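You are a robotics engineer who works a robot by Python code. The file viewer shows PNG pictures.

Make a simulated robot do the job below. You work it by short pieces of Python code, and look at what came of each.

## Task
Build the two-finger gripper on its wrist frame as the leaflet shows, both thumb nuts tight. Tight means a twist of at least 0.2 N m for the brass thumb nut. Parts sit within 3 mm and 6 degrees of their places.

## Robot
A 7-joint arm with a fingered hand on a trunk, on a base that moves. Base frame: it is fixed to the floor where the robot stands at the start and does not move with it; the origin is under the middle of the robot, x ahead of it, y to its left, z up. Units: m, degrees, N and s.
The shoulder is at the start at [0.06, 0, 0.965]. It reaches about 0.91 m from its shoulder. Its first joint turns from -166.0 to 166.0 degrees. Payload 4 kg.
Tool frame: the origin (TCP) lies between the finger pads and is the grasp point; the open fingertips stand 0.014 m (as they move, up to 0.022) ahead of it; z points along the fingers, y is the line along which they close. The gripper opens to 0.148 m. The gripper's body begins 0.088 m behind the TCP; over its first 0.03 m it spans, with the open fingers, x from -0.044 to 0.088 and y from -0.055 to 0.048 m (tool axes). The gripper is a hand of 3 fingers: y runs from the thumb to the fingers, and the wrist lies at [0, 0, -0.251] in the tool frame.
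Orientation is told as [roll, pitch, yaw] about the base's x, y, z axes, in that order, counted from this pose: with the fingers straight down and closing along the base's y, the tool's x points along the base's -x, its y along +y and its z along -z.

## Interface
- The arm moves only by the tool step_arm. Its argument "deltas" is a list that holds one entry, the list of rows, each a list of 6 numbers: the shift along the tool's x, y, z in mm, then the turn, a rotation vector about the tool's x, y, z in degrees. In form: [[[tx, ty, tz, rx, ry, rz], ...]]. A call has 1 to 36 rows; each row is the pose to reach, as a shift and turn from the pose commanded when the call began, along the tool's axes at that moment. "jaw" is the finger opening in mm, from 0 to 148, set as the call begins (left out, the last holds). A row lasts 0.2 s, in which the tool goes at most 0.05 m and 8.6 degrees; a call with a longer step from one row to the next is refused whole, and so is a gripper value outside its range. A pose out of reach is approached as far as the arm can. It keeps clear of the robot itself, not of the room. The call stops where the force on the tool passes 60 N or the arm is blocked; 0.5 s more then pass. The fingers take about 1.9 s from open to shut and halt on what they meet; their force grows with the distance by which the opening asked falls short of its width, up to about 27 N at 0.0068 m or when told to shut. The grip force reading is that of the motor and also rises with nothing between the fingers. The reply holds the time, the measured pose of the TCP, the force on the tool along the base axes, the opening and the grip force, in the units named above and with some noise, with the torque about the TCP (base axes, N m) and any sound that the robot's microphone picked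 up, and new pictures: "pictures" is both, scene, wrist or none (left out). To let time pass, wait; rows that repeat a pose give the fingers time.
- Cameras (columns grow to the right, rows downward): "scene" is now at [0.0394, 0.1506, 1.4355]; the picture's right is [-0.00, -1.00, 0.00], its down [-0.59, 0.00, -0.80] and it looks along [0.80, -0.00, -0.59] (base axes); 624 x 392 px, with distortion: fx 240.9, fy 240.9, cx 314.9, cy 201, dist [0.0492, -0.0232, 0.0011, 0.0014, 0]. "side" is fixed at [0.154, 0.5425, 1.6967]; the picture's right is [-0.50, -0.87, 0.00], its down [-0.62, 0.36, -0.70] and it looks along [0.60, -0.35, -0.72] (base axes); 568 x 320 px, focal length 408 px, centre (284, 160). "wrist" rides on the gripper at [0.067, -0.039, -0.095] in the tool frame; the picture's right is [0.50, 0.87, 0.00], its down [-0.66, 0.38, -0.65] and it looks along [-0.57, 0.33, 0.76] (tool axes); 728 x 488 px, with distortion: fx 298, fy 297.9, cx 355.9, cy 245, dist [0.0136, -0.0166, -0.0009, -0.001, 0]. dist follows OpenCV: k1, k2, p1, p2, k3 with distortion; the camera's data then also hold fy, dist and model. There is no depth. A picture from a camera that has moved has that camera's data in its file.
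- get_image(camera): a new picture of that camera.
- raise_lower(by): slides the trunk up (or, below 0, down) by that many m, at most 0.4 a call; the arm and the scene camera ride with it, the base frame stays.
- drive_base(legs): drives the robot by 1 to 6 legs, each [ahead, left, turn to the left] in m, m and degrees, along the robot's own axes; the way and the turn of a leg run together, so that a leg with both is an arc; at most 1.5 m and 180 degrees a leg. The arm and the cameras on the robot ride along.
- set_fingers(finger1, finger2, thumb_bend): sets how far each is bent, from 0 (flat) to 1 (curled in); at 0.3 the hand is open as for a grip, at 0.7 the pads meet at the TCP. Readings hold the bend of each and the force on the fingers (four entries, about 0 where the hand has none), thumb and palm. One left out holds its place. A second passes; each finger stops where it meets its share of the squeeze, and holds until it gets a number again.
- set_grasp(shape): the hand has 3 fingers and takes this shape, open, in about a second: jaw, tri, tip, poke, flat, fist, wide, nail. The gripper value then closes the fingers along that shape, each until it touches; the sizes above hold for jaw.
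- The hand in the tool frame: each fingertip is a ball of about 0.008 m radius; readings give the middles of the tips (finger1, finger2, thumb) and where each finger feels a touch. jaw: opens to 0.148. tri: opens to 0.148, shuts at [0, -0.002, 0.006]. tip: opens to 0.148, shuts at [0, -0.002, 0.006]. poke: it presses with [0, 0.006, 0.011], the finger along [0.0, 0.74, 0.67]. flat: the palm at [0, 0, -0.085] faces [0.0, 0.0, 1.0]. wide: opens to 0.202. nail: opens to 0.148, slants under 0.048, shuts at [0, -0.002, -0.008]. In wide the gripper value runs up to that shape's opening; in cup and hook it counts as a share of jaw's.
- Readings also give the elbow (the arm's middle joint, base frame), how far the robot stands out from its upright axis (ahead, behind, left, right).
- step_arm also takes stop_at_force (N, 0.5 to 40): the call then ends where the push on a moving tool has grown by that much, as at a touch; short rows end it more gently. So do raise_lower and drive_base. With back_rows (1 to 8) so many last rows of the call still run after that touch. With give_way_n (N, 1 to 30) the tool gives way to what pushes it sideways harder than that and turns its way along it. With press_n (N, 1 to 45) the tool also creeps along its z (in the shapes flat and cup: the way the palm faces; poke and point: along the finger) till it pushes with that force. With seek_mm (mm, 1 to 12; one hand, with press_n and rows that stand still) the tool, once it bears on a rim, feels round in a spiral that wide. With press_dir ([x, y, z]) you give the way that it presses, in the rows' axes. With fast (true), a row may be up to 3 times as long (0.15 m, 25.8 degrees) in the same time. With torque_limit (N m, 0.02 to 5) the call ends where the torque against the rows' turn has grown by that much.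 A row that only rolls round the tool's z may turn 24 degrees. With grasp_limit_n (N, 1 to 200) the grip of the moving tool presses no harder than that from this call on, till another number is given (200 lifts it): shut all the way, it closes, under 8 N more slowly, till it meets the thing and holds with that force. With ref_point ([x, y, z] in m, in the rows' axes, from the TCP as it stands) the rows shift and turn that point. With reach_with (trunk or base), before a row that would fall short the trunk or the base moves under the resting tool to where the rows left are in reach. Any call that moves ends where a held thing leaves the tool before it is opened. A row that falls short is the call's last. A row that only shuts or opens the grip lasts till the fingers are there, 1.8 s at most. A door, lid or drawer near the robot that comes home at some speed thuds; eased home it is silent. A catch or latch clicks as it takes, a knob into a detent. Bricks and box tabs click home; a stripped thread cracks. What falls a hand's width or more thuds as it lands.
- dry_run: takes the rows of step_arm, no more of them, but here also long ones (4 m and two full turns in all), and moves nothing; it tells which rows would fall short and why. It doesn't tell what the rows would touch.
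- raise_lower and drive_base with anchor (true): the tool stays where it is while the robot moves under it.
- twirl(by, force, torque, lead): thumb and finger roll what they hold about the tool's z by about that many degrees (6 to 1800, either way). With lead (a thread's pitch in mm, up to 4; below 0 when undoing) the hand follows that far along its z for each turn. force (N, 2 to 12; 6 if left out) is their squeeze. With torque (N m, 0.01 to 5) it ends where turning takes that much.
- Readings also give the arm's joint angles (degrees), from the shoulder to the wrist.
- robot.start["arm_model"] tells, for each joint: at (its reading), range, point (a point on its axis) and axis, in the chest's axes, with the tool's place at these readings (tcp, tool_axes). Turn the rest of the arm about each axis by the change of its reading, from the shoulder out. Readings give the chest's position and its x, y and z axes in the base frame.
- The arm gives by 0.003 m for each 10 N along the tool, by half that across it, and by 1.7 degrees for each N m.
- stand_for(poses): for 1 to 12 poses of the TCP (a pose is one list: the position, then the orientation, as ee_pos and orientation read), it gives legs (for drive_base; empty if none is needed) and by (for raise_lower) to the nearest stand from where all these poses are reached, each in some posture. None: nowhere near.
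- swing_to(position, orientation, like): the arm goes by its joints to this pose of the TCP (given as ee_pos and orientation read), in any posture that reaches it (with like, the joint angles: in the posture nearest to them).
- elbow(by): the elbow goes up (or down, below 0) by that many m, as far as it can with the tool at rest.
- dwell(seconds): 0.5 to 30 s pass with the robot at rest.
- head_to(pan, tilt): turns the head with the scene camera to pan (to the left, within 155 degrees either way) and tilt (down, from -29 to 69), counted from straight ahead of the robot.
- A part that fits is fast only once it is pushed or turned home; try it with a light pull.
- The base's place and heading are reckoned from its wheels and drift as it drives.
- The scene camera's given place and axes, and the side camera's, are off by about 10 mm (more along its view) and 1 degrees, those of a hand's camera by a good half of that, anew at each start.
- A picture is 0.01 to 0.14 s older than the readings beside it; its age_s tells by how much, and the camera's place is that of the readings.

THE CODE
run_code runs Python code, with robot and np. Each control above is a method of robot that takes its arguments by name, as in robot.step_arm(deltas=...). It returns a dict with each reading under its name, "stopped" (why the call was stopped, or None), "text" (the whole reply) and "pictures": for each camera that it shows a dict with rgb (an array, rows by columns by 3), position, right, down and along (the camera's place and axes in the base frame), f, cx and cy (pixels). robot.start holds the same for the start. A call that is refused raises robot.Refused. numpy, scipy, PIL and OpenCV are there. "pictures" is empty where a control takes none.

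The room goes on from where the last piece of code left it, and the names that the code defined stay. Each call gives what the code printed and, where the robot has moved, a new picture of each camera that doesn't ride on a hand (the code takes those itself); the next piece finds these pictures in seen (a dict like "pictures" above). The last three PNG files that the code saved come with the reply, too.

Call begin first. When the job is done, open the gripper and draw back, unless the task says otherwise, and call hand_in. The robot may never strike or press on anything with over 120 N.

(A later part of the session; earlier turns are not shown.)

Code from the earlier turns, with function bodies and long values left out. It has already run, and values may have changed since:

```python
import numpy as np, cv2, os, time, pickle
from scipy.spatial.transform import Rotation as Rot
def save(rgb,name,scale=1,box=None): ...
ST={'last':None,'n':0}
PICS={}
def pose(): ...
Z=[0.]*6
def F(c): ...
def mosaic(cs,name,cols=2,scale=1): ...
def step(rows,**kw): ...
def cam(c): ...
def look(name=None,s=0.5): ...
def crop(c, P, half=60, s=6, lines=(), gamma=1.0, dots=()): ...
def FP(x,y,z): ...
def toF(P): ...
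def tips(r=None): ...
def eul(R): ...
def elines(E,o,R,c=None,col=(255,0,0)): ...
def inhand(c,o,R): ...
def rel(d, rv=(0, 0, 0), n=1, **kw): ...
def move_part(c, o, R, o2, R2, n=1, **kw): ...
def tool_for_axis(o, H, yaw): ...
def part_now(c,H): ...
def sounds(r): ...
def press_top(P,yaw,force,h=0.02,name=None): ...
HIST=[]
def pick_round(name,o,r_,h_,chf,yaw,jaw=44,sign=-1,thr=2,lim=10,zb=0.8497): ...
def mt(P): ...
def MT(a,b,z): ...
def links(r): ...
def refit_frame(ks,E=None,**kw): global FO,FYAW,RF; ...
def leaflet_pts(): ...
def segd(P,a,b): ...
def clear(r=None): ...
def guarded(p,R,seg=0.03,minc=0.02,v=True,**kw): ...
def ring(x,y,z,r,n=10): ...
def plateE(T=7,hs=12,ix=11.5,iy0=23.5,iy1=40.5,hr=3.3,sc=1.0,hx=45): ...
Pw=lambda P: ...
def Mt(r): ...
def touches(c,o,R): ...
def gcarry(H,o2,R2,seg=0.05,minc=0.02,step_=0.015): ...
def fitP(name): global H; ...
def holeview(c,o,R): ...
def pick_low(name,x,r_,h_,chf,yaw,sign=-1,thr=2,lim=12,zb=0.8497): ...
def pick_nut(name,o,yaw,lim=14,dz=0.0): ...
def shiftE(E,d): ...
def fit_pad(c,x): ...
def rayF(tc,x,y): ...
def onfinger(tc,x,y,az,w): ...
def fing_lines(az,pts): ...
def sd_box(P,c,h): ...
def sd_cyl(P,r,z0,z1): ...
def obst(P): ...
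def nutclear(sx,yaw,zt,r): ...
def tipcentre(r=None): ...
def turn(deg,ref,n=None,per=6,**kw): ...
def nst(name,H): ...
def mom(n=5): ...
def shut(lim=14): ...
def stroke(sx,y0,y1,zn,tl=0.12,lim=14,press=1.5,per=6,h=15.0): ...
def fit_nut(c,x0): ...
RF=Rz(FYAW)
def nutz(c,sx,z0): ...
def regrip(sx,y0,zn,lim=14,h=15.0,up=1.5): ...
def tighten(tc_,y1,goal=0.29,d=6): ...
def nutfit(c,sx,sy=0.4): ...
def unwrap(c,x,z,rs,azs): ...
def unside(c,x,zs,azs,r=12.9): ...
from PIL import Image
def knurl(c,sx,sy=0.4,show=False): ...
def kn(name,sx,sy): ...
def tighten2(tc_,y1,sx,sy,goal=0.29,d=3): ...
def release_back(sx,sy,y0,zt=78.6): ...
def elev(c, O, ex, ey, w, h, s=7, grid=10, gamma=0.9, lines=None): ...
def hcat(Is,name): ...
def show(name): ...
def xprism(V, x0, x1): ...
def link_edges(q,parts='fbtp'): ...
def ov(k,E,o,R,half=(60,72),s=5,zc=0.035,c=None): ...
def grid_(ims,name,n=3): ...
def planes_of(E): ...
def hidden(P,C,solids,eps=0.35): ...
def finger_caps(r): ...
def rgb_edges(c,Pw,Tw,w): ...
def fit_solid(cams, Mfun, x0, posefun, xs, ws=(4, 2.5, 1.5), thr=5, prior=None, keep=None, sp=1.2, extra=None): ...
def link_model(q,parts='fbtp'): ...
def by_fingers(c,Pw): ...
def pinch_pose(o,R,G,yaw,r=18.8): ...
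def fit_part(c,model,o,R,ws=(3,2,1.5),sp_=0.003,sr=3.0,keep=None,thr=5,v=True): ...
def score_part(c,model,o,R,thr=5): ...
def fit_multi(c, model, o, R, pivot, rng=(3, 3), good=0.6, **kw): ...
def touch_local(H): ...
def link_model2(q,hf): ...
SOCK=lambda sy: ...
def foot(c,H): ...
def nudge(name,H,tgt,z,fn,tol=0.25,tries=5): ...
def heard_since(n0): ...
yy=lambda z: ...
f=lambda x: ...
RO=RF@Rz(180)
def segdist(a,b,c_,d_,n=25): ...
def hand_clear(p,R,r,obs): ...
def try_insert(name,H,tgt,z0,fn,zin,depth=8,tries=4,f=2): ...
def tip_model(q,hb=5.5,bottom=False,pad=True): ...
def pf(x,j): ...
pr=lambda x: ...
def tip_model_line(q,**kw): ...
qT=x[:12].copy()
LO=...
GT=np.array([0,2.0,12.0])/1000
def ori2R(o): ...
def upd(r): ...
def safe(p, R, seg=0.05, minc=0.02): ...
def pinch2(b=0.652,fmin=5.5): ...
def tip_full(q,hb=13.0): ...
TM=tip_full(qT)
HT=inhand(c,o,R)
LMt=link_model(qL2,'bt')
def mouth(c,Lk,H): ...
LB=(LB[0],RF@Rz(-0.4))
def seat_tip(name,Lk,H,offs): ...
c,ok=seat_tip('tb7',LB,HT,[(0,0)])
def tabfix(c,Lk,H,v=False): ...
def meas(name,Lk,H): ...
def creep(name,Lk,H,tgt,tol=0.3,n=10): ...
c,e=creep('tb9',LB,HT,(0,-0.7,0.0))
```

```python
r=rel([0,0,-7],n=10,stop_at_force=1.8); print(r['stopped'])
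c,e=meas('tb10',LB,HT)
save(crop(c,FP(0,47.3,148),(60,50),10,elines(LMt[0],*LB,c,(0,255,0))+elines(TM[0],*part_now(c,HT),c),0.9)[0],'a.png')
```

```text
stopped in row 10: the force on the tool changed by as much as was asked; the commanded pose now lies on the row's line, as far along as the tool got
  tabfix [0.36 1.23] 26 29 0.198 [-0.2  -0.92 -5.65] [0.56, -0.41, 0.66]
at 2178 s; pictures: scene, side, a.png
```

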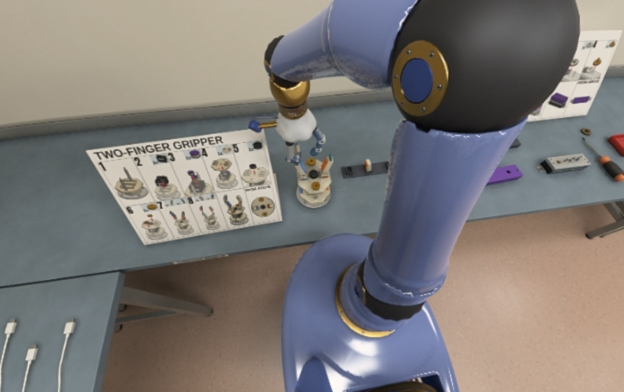

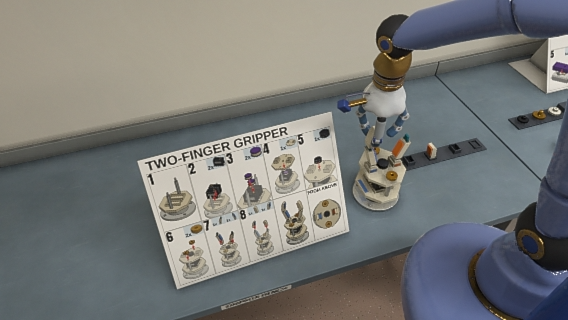

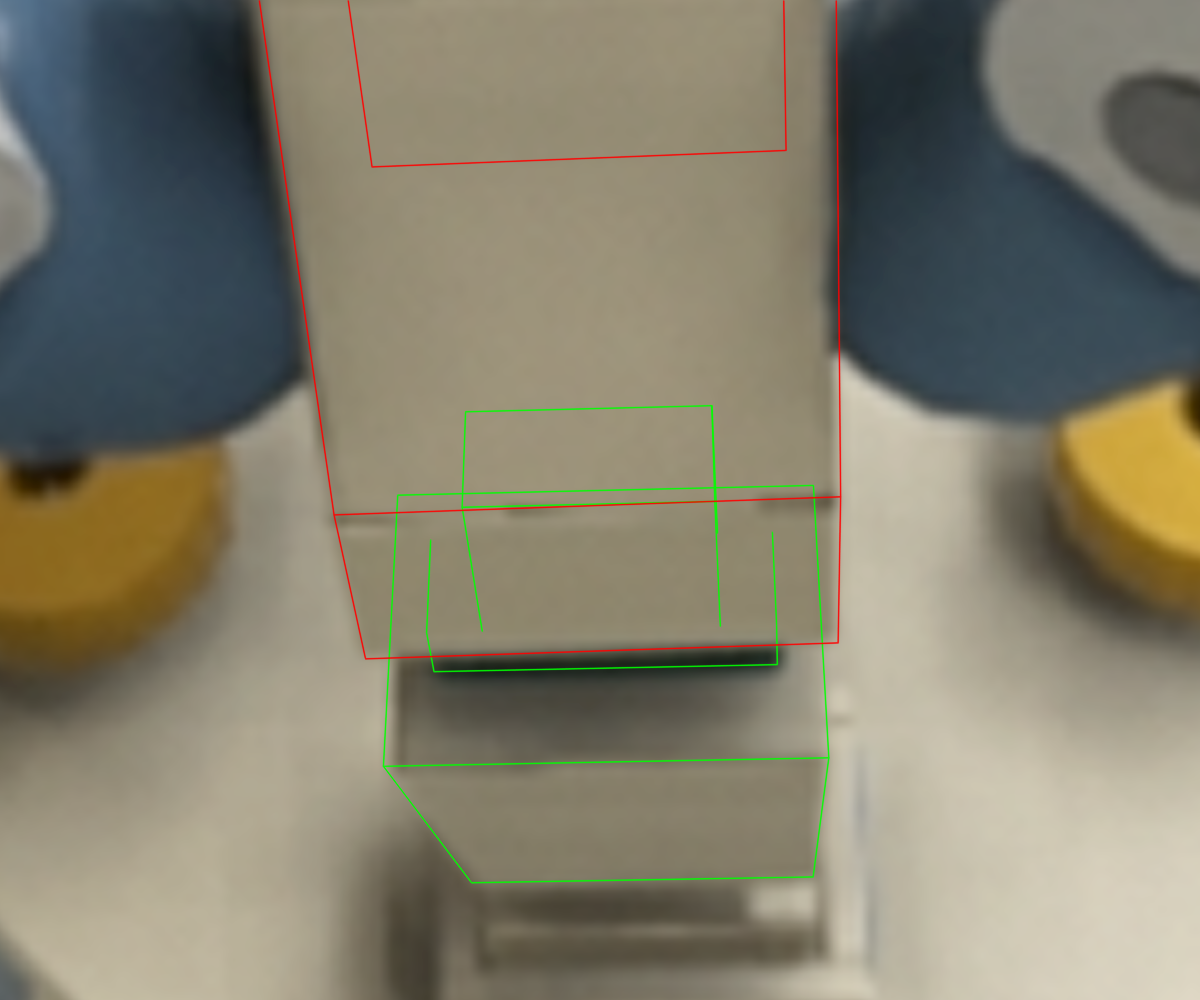

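```python
n0=len(HIST)
r=rel([0,0,-11],n=12,stop_at_force=3.5); print(r['stopped'],r['ft_force'],r['finger forces'])
c=look('tb11'); print(mouth(c,LB,HT).round(2),ST['last']['mean force'])
dn=list(map(float,pose()[1].T@np.array([0,0,-1.])))
for fN in (4,6):
    if heard_since(n0): break
    r=step([Z]*4,press_n=fN,press_dir=dn); c=look('tb11'); e=mouth(c,LB,HT); print(fN,e.round(2),ST['last']['mean force'],r['finger forces'],tips())
    if e[2]<-16: break
save(crop(c,FP(0,47.3,158),(70,70),7,elines(LMt[0],*LB,c,(0,255,0))+elines(TM[0],*part_now(c,HT),c),0.9)[0],'a.png')
```

```text
stopped in row 7: the force on the tool changed by as much as was asked; the commanded pose now lies on the row's line, as far along as the tool got [1.2, 0.4, 0.9] [10.7, 0.1, 0.0, 0.1, 10.3, 0.1]
[-0.4  -1.14 -7.46] [0.16, 0.28, 1.09]
4 [-0.34 -0.85 -7.58] [0.0, -0.31, 2.71] [10.7, 0.0, 0.0, 0.0, 10.4, 0.1] (r19.8 a36 z7.3) (r33.0 a150 z6.6) (r17.3 a-90 z5.0)
6 [ 0.19 -1.29 -8.44] [0.33, 0.05, 5.83] [11.0, 0.0, 0.1, 0.1, 10.7, 0.1] (r19.8 a36 z7.3) (r33.0 a150 z6.6) (r17.3 a-90 z5.0)
at 2184 s; pictures: scene, side, a.png
```

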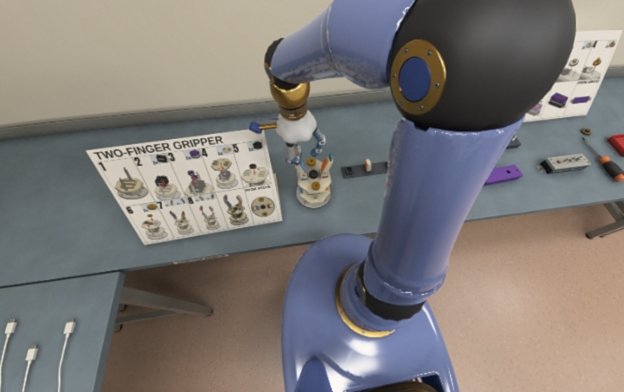

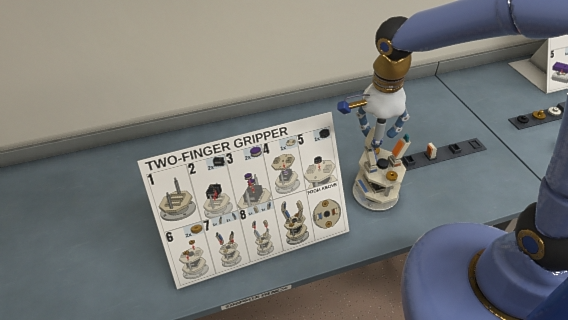

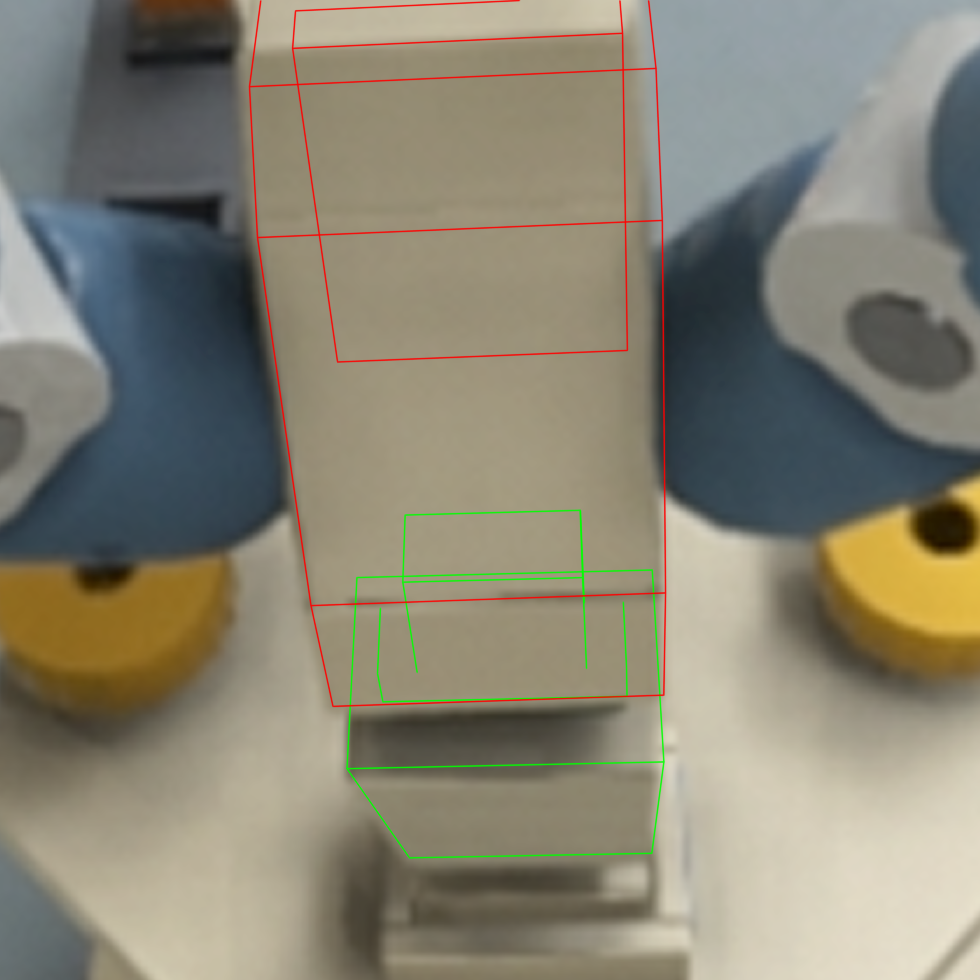

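```python
o,R,sc=fit_multi(c,TM,*part_now(c,HT),np.array([0,0,-0.008]),(5,2),good=0.6); H2=inhand(c,o,R); print(sc,eul(RO.T@R),mouth(c,LB,H2).round(2),touch_local(H2))
c1=c
r=step([Z]*4,press_n=1,press_dir=dn); c=look('tb12'); print(ST['last']['mean force'],tips())
o,R,sc=fit_multi(c,TM,*part_now(c,H2),np.array([0,0,-0.008]),(3,2),good=0.6); H3=inhand(c,o,R); ct=tabfix(c,LB,H3,True); print(sc,eul(RO.T@R),mouth(ct,LB,H3).round(2),touch_local(H3))
mosaic([crop(c1,part_now(c1,H2)[0]+[0,0,0.005],(72,72),5,elines(TM[0],*part_now(c1,H2),c1),0.9)[0],crop(ct,part_now(ct,H3)[0]+[0,0,0.005],(72,72),5,elines(LMt[0],*LB,ct,(0,255,0))+elines(TM[0],*part_now(ct,H3),ct),0.9)[0]],'a.png')
sd=robot.get_image(camera='side')['pictures']['side']; sc_=robot.get_image(camera='scene')['pictures']['scene']
hcat([Image.fromarray(sd['rgb'][110:170,350:410]).resize((720,720),Image.BICUBIC),Image.fromarray(sc_['rgb'][130:190,275:335]).resize((720,720),Image.BICUBIC)],'b.png')
```

```text
0.68 [-4.2003 -0.3155  0.5902] [ 0.38  0.29 -7.26] [array([-10.4,   2.3,  10.9]), None, array([10.5,  2. , 10.5])]
[0.5, -0.23, 1.96] (r19.8 a36 z7.3) (r33.0 a150 z6.6) (r17.3 a-90 z5.0)
  tabfix [0.03 0.57] 27 29 0.237 0.68 [-3.1832 -0.2743  0.8097] [ 0.1  -0.57 -7.34] [array([-11.5,   2.4,  11.7]), None, array([10.7,  1.9, 11.1])]
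at 2185 s; pictures: scene, side, a.png, b.png
```

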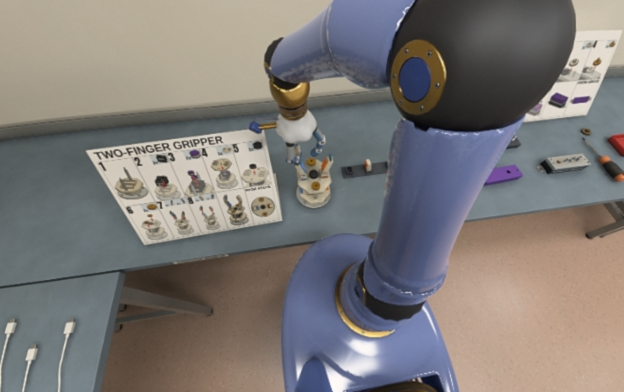

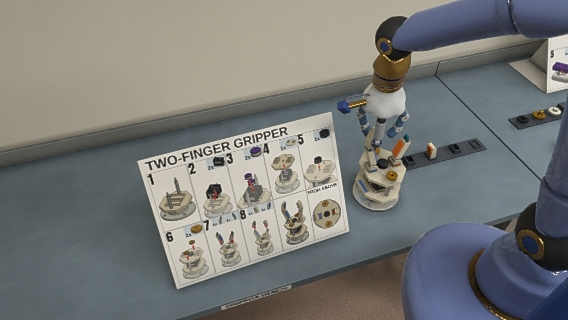

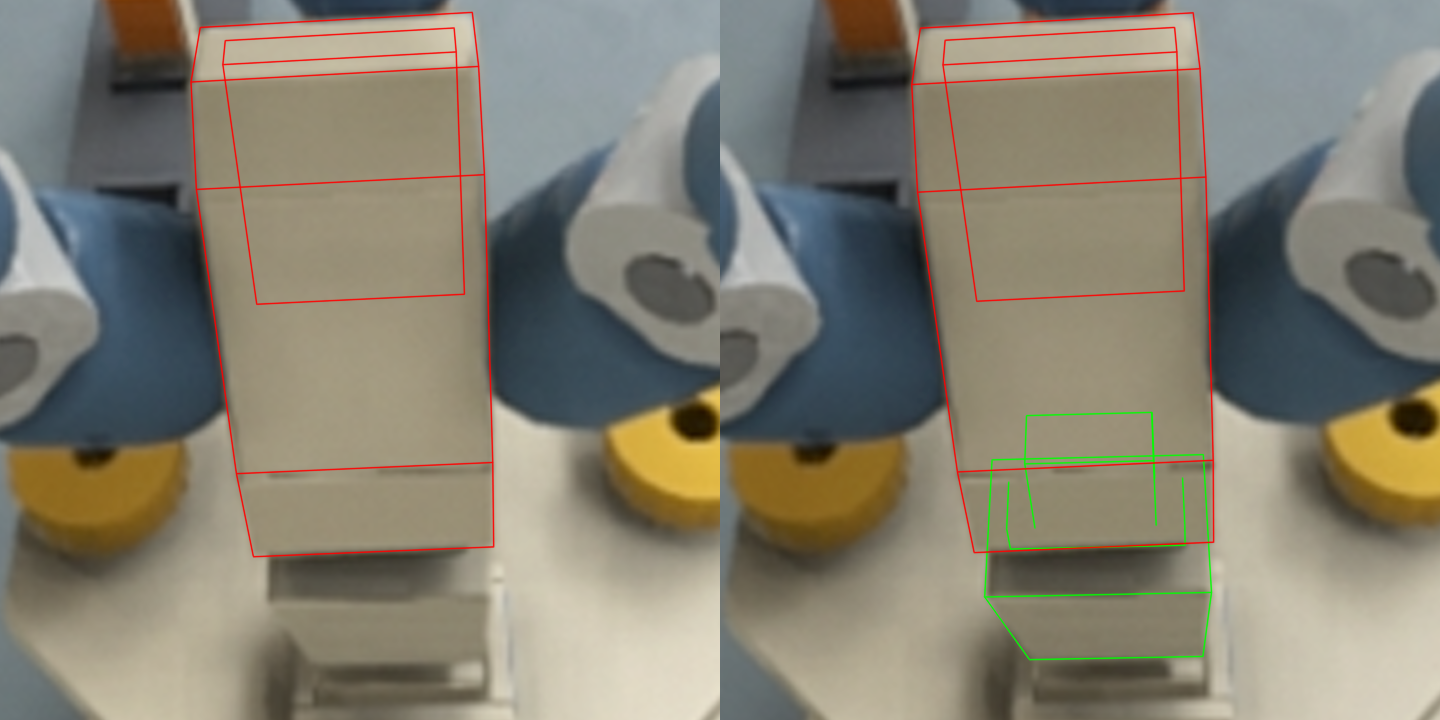

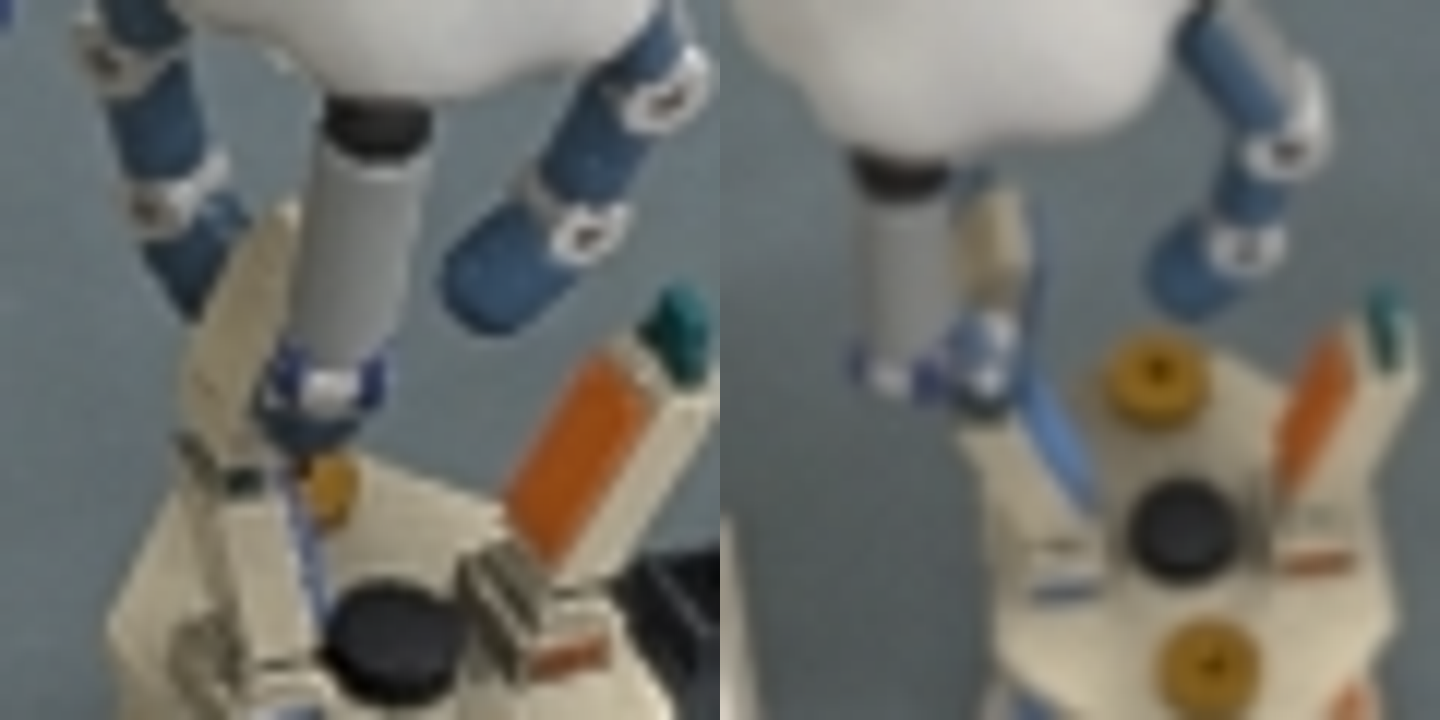

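```python
o,R=part_now(c,H3); pv=np.array([0,0,-0.009]); Rn=RO@Rot.from_rotvec(np.radians([0.7,0,0.4])).as_matrix()
r=move_part(c,o,R,o+R@pv-Rn@pv+[0,0,0.0005],Rn,n=5); print(r['ft_force'],r['finger forces'])
c=look('tb13'); o,R,sc=fit_multi(c,TM,*part_now(c,H3),GT,(3,1),good=0.6); H3=inhand(c,o,R); print(sc,eul(RO.T@R),mouth(c,LB,H3).round(2),ST['last']['mean force'])
n0=len(HIST)
r=rel([0,0,-8],n=10,stop_at_force=3); print(r['stopped'],r['ft_force'],r['finger forces'])
c=look('tb14'); o,R,sc=fit_multi(c,TM,*part_now(c,H3),GT,(3,1),good=0.6); H3=inhand(c,o,R); print(sc,eul(RO.T@R),mouth(c,LB,H3).round(2),ST['last']['mean force'])
save(crop(c,FP(0,47.3,163),(70,80),6,elines(LMt[0],*LB,c,(0,255,0))+elines(TM[0],o,R,c),0.9)[0],'a.png')
```

```text
[-0.3, 0.5, 0.6] [10.5, 0.0, 0.1, 0.1, 10.2, 0.0]
0.74 [ 1.3775 -0.4313 -0.1033] [-0.1  -0.25 -8.15] [0.05, -0.11, 0.86]
stopped in row 4: the force on the tool changed by as much as was asked; the commanded pose now lies on the row's line, as far along as the tool got [-0.1, -0.4, 1.8] [10.5, 0.0, 0.0, 0.0, 10.4, 0.0]
0.71 [ 1.3246 -0.2931 -0.0076] [-0.05 -0.26 -8.14] [-0.09, -0.41, 0.62]
at 2189 s; pictures: scene, side, a.png
```

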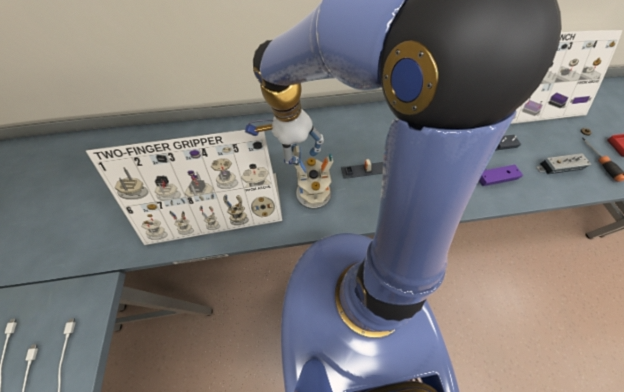

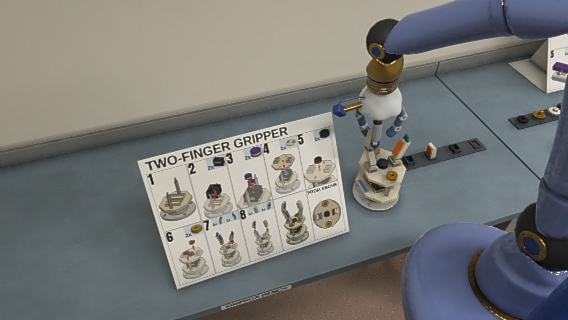

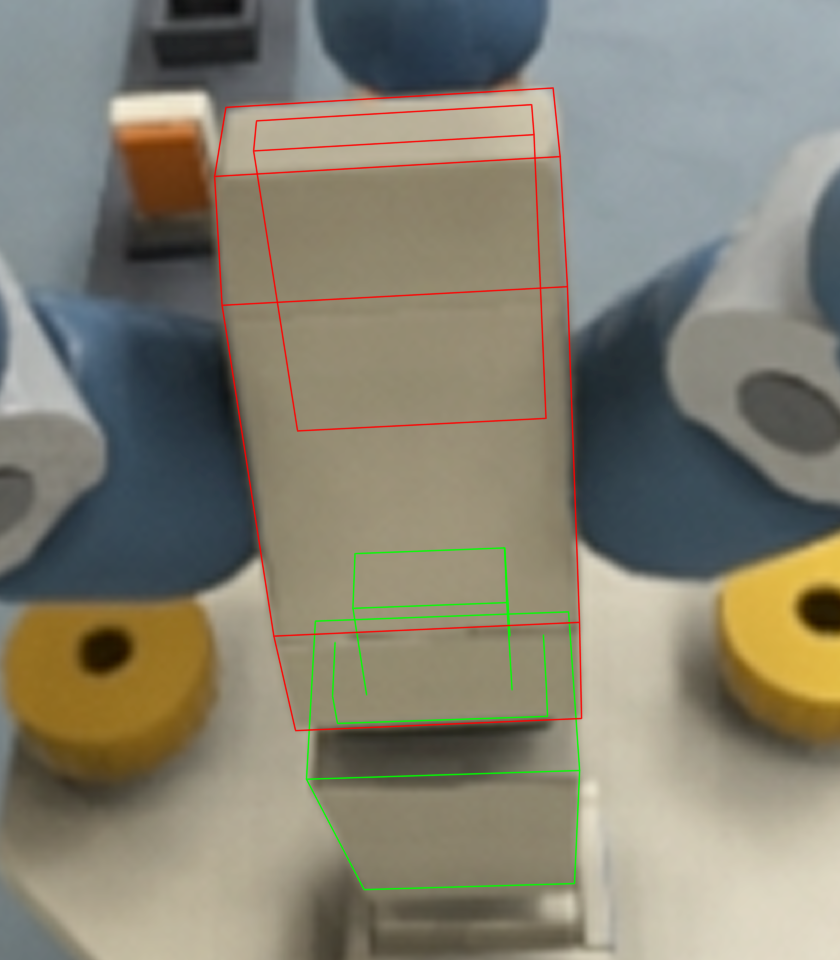

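```python
print(list(PICS.keys())[:45])
cL=cam('lk2'); im=F(cL); im=np.array(im) if not isinstance(im,np.ndarray) else im
print(im.shape)
ks=list(PICS.keys())[:12]
grid_([cv2.resize(np.ascontiguousarray(PICS[k]['rgb'][::-1,::-1]),(480,322)) for k in ks],'a.png')
```

```text
['down0', 'leaf0', 'leaf1', 'leaf2', 'leaf3', 'leaf4', 's0', 'body', 'sh_jaw', 'sh_tri', 'sh_tip', 'sh_nail', 'down1', 'fr0', 'fr1', 'fr2', 'fr3', 'fr4', 'fr5', 'fr6', 'fr8', 'fr9', 'fr10', 'fr11', 'fr12', 'fr13', 'fr14', 'fr15', 'fr16', 'fr17', 'fr18', 'fr19', 'sv1a', 'sv1b', 'sv1c', 'sv1d', 'sv1e', 'sv1f', 'sv1g', 'sv1h', 'sv1i', 'sv1j', 'sv1k', 'sv1l', 'sv1m']
(488, 728, 3)
at 2189 s; pictures: a.png
```

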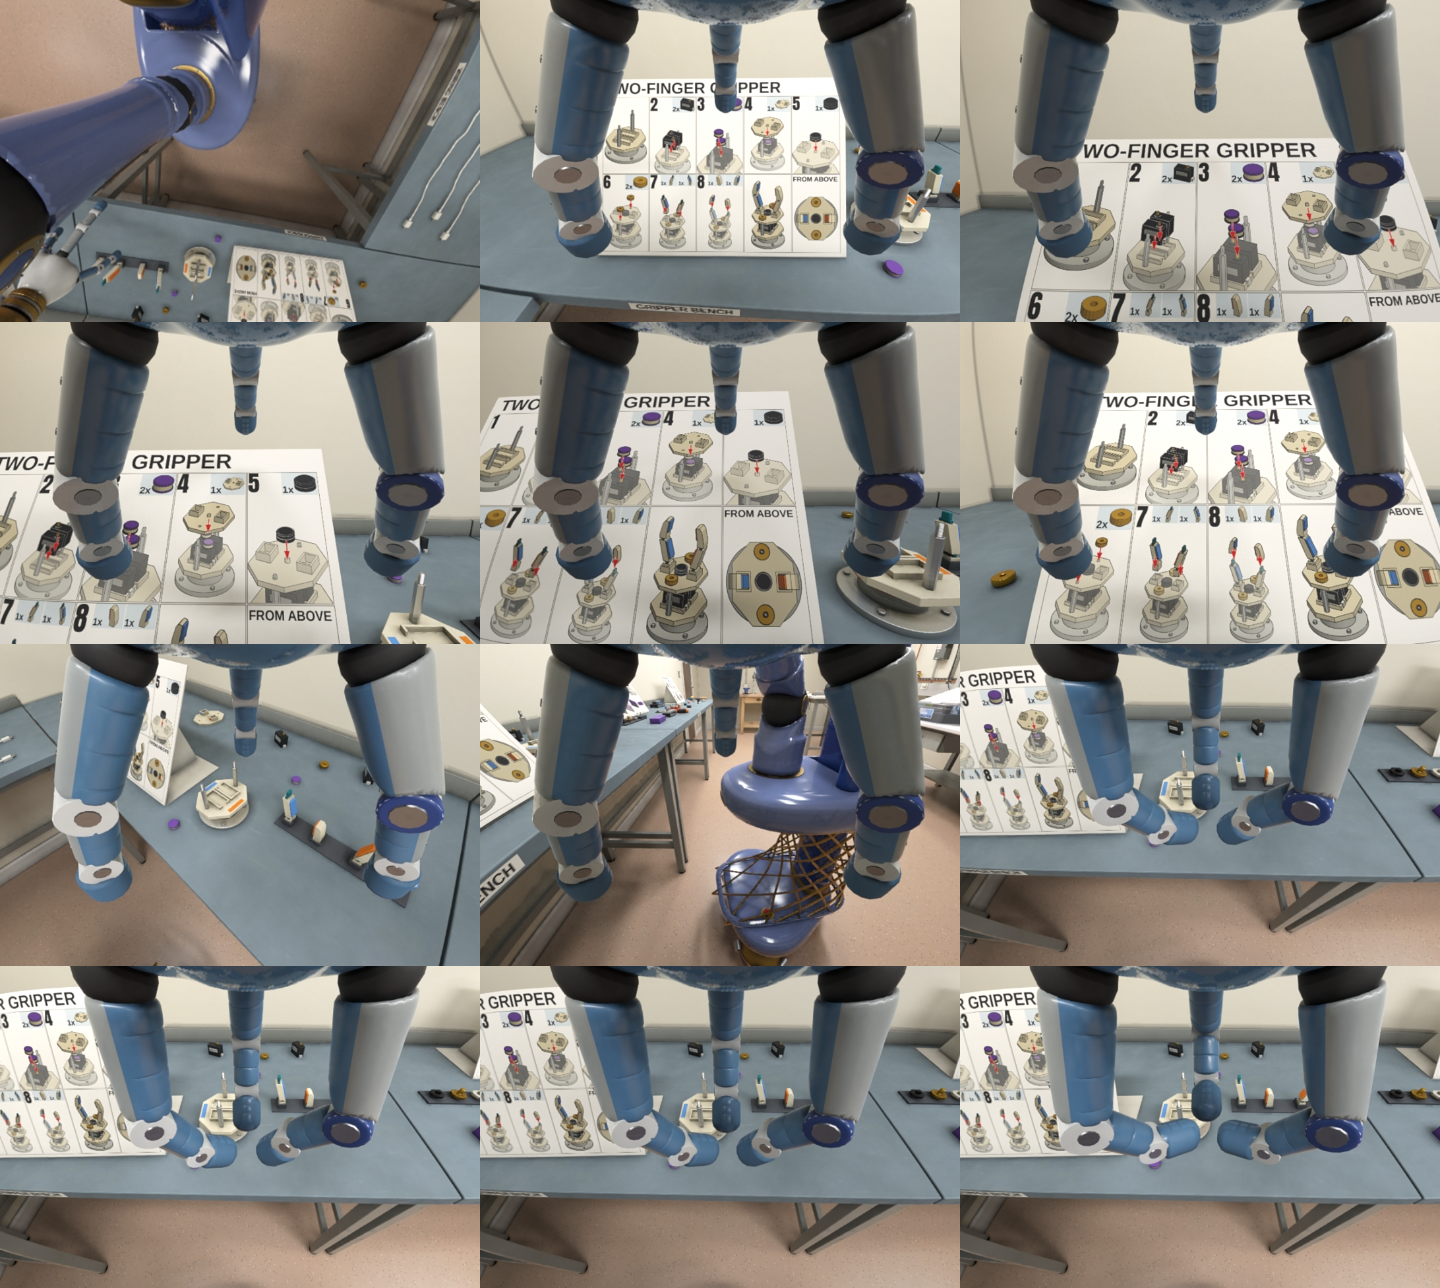

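```python
a=Image.fromarray(np.ascontiguousarray(PICS['leaf3']['rgb'][::-1,::-1])).crop((255,285,365,425)).resize((880,1120),Image.BICUBIC)
b=Image.fromarray(np.ascontiguousarray(PICS['leaf4']['rgb'][::-1,::-1])).crop((395,300,465,440)).resize((560,1120),Image.BICUBIC)
hcat([a,b],'a.png')
```

```text
at 2189 s; pictures: a.png
```

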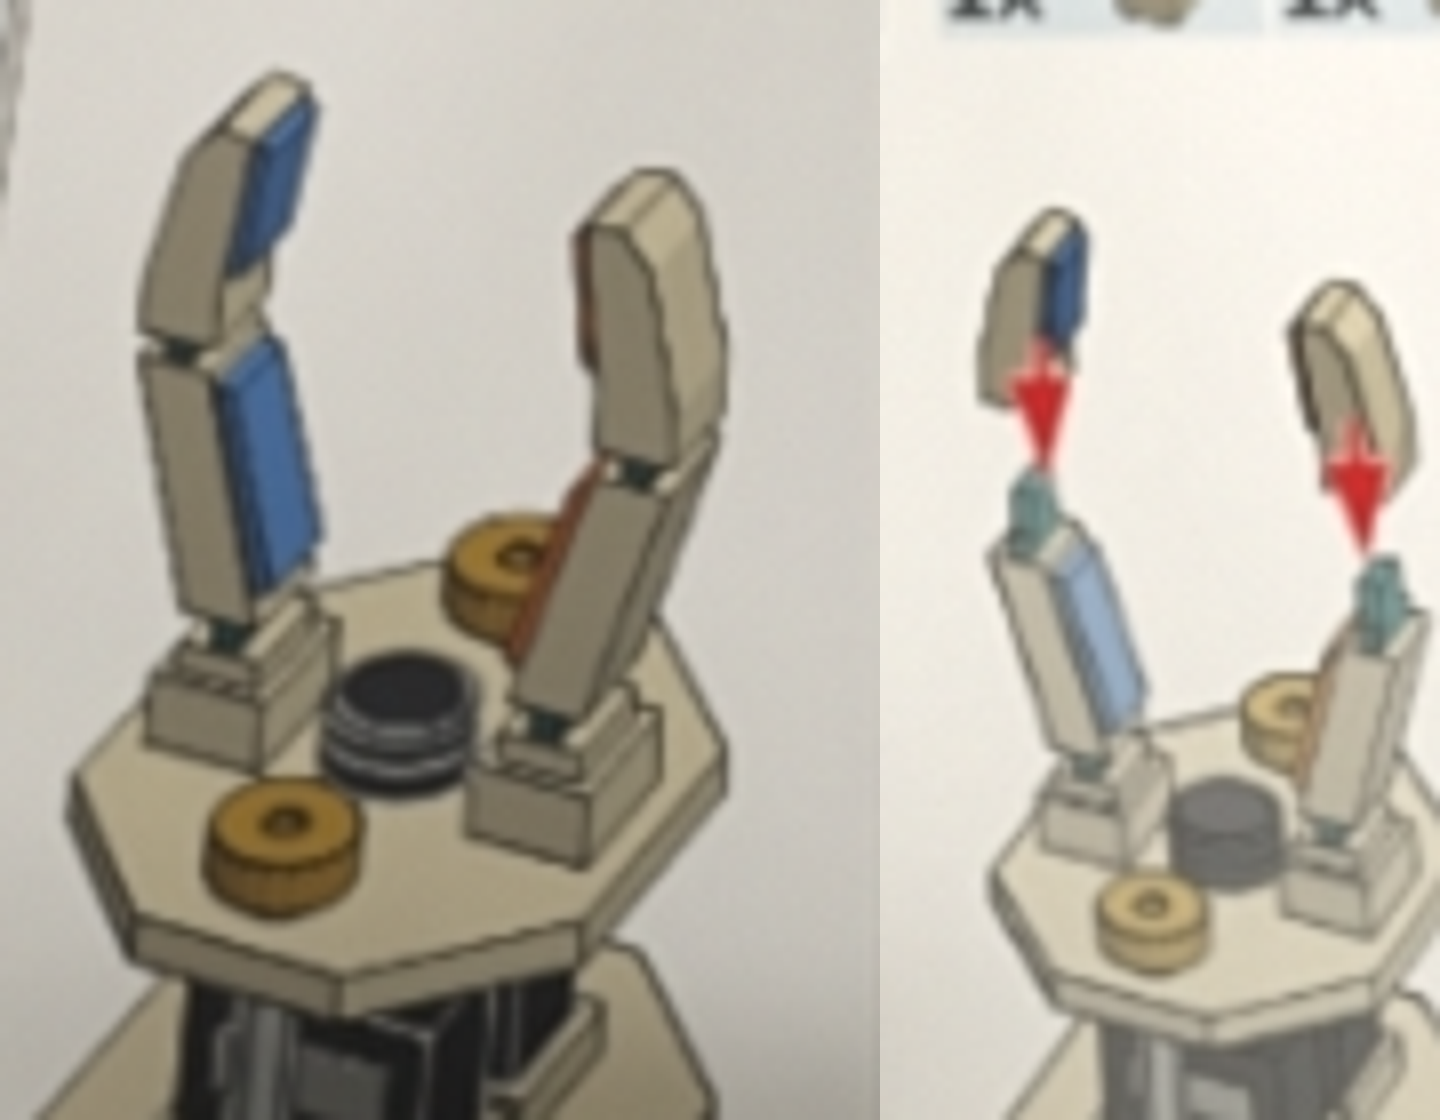

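```python
n0=len(HIST)
def rock(H,amp,fN,axes=((0,1,0),(1,0,0))):
    for ax in axes:
        Rt=pose()[1]; a_t=Rt.T@RF@np.array(ax,float); piv=H[0]+H[1]@np.array([0,0,-0.010]); dn=list(map(float,Rt.T@np.array([0,0,-1.])))
        rows=[np.r_[0,0,0,a_t*amp*s_] for s_ in (0,0.4,0.8,1,0.6,0.1,-0.4,-0.8,-1,-0.6,-0.2,0,0)]
        r=step(rows,press_n=fN,press_dir=dn,ref_point=list(map(float,piv)))
        c=look('rk'); o,R,sc=fit_multi(c,TM,*part_now(c,H),GT,(2,1),good=0.6); H=inhand(c,o,R); print(ax,sc,eul(RO.T@R).round(1),mouth(c,LB,H).round(2),ST['last']['mean force'],r['finger forces'],r['stopped'])
        if heard_since(n0): break
    return c,H
c,H3=rock(H3,2.5,4)
o,R=part_now(c,H3); save(crop(c,FP(0,47.3,163),(70,80),6,elines(LMt[0],*LB,c,(0,255,0))+elines(TM[0],o,R,c),0.9)[0],'a.png')
```

```text
(0, 1, 0) 0.7 [ 0.7 -0.5 -0.3] [ 0.3   0.35 -7.68] [-0.17, -0.07, 3.27] [10.3, 0.1, 0.1, 0.1, 10.8, 0.0] None
(1, 0, 0) 0.68 [ 1.5 -0.4 -0.5] [-0.05  0.19 -8.11] [0.9, -0.43, 3.1] [10.6, 0.0, 0.1, 0.1, 10.2, 0.0] None
at 2196 s; pictures: scene, side, a.png
```

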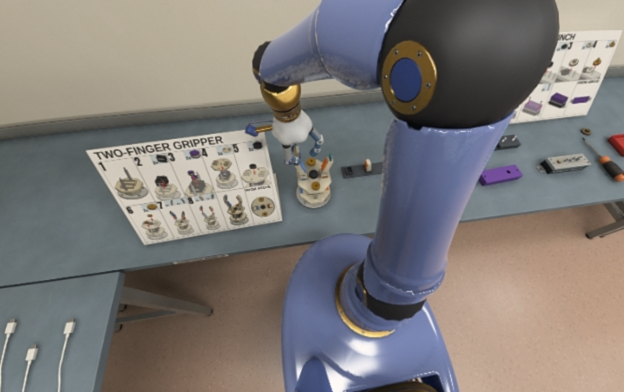

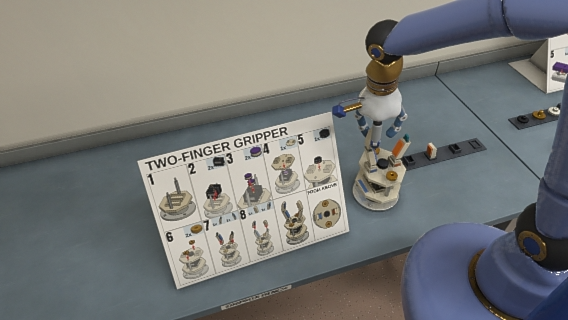

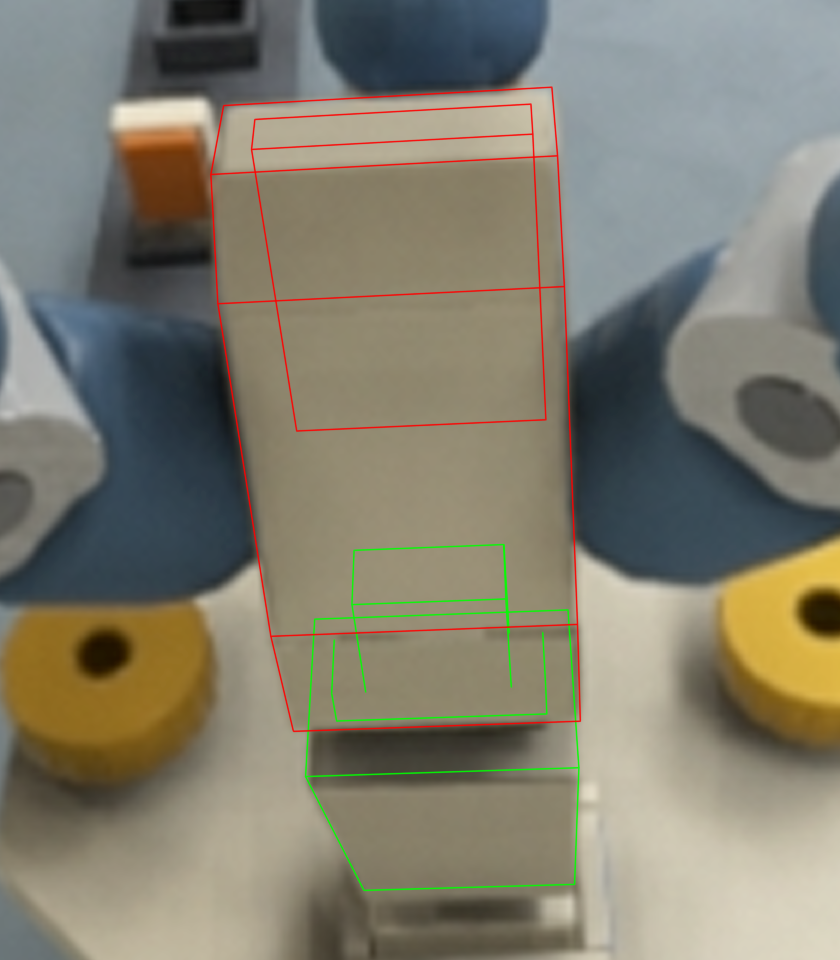

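```python
n0=len(HIST)
o,R=part_now(c,H3)
for fN in (7,9,11):
    dn=list(map(float,pose()[1].T@np.array([0,0,-1.])))
    r=step([Z]*5,press_n=fN,press_dir=dn); c=look('tb15'); o,R,sc=fit_multi(c,TM,*part_now(c,H3),GT,(2,1),good=0.6); H3=inhand(c,o,R)
    print(fN,sc,eul(RO.T@R).round(1),mouth(c,LB,H3).round(2),(H3[0]*1000).round(1),ST['last']['mean force'],r['finger forces'],tips(),touch_local(H3))
    if heard_since(n0) or sc<0.5 or abs(eul(RO.T@R)[0])>3 or min(r['finger forces'][0],r['finger forces'][4])<6: break
save(crop(c,FP(0,47.3,163),(70,80),6,elines(LMt[0],*LB,c,(0,255,0))+elines(TM[0],o,R,c),0.9)[0],'a.png')
```

```text
7 0.68 [ 1.5  1.6 -1. ] [-0.08  0.24 -8.73] [ 9.5 -5.5 16. ] [2.92, -1.85, 3.04] [7.2, 0.0, 0.0, 0.0, 3.2, 0.1] (r19.5 a35 z6.3) (r33.0 a150 z6.6) (r19.2 a-88 z6.0) [array([-11.6,   1.3,  11. ]), None, array([10.9,  1.3,  7.7])]
at 2198 s; pictures: scene, side, a.png
```

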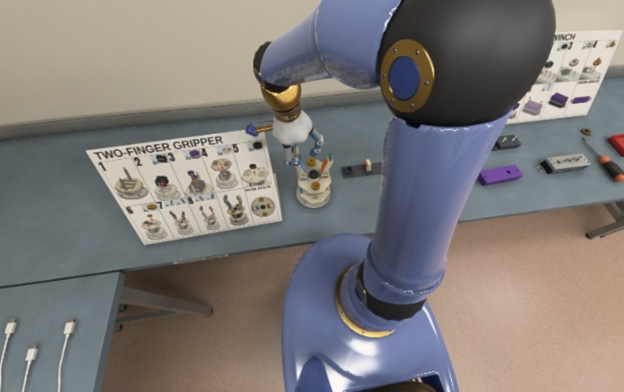

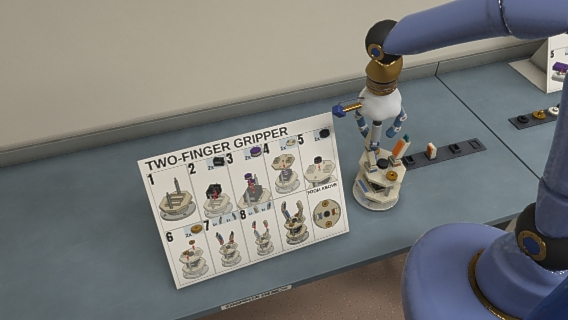

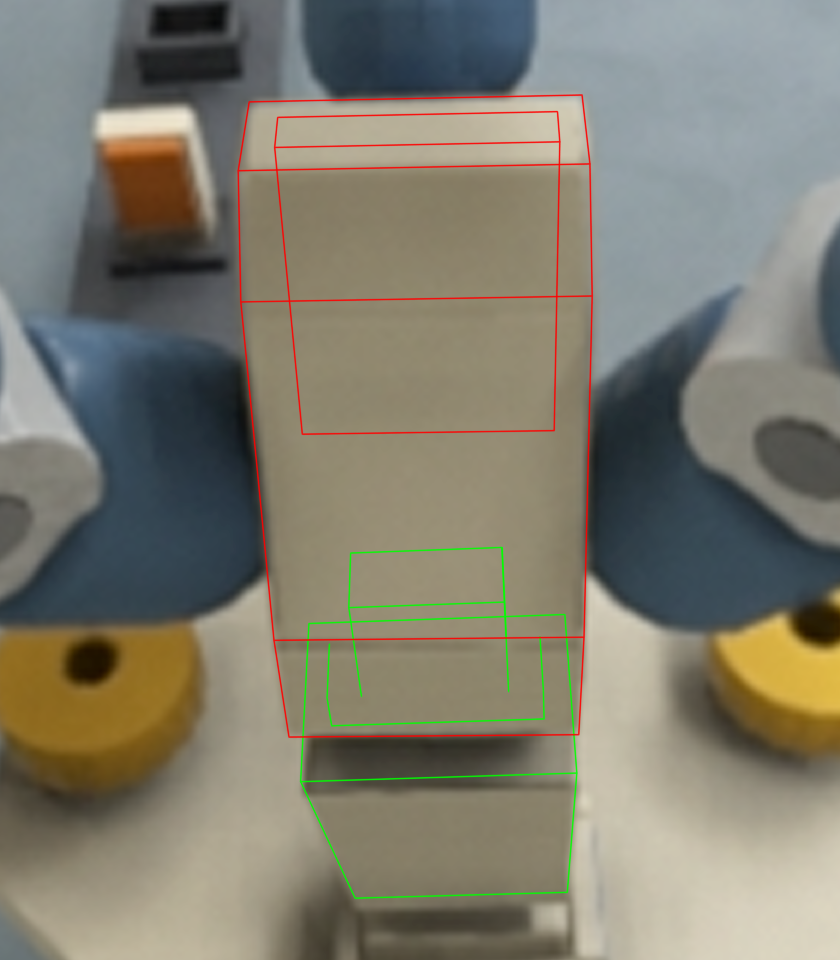

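```python
import inspect
c=look('a0')
print(toF(c['tool'][0]), pose())
print(TM[1] if len(TM)>1 else TM)
print(GT,qT, LB, LO)
for k in ['H3']: print(k, globals()[k])
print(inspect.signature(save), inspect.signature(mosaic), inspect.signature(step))
```

```text
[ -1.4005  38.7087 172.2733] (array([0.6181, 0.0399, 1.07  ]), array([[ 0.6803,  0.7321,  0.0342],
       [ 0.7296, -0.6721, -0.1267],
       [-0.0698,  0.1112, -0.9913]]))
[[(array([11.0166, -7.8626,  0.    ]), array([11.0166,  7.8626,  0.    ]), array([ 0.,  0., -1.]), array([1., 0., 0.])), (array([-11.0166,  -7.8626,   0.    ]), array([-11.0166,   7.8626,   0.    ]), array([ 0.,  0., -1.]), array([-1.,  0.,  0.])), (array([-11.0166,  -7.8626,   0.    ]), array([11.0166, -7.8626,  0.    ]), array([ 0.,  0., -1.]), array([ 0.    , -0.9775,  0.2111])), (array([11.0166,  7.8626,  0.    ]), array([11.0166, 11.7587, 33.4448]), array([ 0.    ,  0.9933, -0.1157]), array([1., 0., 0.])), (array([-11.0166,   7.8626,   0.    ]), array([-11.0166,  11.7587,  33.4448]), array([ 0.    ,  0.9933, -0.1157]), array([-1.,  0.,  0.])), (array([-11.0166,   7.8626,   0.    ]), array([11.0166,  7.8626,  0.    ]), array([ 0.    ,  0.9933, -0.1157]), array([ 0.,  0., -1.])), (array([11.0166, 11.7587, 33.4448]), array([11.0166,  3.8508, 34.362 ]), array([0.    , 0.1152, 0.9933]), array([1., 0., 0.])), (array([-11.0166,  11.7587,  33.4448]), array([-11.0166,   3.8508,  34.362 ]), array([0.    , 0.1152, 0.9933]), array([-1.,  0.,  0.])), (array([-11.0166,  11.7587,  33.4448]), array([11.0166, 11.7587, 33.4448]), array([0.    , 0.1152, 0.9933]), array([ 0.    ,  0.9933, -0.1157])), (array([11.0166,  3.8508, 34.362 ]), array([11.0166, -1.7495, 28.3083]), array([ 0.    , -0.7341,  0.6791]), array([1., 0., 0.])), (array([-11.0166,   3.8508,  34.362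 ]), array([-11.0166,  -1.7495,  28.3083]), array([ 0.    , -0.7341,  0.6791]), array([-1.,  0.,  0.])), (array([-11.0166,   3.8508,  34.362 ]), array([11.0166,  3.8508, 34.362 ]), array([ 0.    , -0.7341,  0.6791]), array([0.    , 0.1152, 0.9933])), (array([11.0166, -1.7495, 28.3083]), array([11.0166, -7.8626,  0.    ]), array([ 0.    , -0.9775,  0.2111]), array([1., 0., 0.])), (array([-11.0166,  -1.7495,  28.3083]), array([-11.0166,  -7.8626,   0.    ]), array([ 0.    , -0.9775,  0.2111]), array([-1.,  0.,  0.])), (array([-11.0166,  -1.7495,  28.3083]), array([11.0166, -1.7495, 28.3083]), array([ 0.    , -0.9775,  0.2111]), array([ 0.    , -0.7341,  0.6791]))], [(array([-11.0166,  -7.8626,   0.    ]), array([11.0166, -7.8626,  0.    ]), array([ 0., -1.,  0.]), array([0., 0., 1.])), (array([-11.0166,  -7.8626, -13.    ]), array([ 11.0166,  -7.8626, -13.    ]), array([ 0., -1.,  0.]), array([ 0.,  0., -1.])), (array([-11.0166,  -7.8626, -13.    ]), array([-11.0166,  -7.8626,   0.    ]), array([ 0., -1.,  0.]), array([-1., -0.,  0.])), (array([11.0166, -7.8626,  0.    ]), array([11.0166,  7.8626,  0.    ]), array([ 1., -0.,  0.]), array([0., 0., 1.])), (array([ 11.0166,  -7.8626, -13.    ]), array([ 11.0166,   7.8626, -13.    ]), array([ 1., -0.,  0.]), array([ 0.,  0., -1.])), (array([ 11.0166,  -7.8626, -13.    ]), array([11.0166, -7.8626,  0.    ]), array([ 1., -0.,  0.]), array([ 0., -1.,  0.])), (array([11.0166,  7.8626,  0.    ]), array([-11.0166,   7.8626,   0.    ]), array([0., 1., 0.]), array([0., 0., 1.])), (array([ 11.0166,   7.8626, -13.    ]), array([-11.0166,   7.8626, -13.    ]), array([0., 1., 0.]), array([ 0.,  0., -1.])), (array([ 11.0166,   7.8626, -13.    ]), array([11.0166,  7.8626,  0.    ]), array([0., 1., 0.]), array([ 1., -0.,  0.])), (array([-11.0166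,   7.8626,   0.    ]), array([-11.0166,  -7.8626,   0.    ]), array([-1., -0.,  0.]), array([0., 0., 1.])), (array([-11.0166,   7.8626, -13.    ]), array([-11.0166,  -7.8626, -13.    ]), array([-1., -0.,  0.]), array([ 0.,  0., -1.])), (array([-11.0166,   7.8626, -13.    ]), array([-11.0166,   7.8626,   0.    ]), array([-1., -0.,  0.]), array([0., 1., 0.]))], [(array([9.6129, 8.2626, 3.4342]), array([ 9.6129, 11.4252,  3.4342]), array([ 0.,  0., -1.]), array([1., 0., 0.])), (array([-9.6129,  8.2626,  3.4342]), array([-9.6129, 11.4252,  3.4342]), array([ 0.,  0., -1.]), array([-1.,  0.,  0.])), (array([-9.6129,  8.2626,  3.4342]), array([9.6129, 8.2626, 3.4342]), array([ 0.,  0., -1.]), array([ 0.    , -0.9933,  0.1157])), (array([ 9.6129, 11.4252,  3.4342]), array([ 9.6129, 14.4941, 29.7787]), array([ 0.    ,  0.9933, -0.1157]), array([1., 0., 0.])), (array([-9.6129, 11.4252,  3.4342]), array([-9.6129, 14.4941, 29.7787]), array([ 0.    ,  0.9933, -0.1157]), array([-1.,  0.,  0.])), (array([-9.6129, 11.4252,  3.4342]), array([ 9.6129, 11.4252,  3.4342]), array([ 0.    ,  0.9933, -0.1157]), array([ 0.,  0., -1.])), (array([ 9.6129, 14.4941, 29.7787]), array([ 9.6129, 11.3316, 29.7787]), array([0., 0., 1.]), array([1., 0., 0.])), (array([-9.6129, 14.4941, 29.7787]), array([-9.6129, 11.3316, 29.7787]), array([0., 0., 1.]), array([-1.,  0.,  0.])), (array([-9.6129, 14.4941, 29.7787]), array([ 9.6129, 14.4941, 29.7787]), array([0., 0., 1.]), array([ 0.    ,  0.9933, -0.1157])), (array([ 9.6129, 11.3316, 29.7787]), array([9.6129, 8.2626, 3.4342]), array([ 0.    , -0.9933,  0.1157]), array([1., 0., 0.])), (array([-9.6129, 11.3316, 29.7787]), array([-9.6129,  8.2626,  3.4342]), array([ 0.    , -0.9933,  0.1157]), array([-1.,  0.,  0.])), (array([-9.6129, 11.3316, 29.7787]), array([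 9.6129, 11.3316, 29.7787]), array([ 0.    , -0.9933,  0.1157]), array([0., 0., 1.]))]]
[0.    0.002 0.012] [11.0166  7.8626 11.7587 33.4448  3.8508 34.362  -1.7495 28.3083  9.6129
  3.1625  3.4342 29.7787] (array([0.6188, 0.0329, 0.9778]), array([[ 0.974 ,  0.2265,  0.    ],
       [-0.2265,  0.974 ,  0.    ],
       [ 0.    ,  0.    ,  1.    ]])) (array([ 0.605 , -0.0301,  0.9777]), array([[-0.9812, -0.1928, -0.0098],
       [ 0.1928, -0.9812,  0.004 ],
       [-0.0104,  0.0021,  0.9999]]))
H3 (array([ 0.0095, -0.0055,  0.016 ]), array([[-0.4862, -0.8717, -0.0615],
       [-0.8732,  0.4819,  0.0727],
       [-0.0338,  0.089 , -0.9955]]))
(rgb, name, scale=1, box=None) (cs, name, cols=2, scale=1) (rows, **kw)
at 2198 s; pictures: scene, side
```

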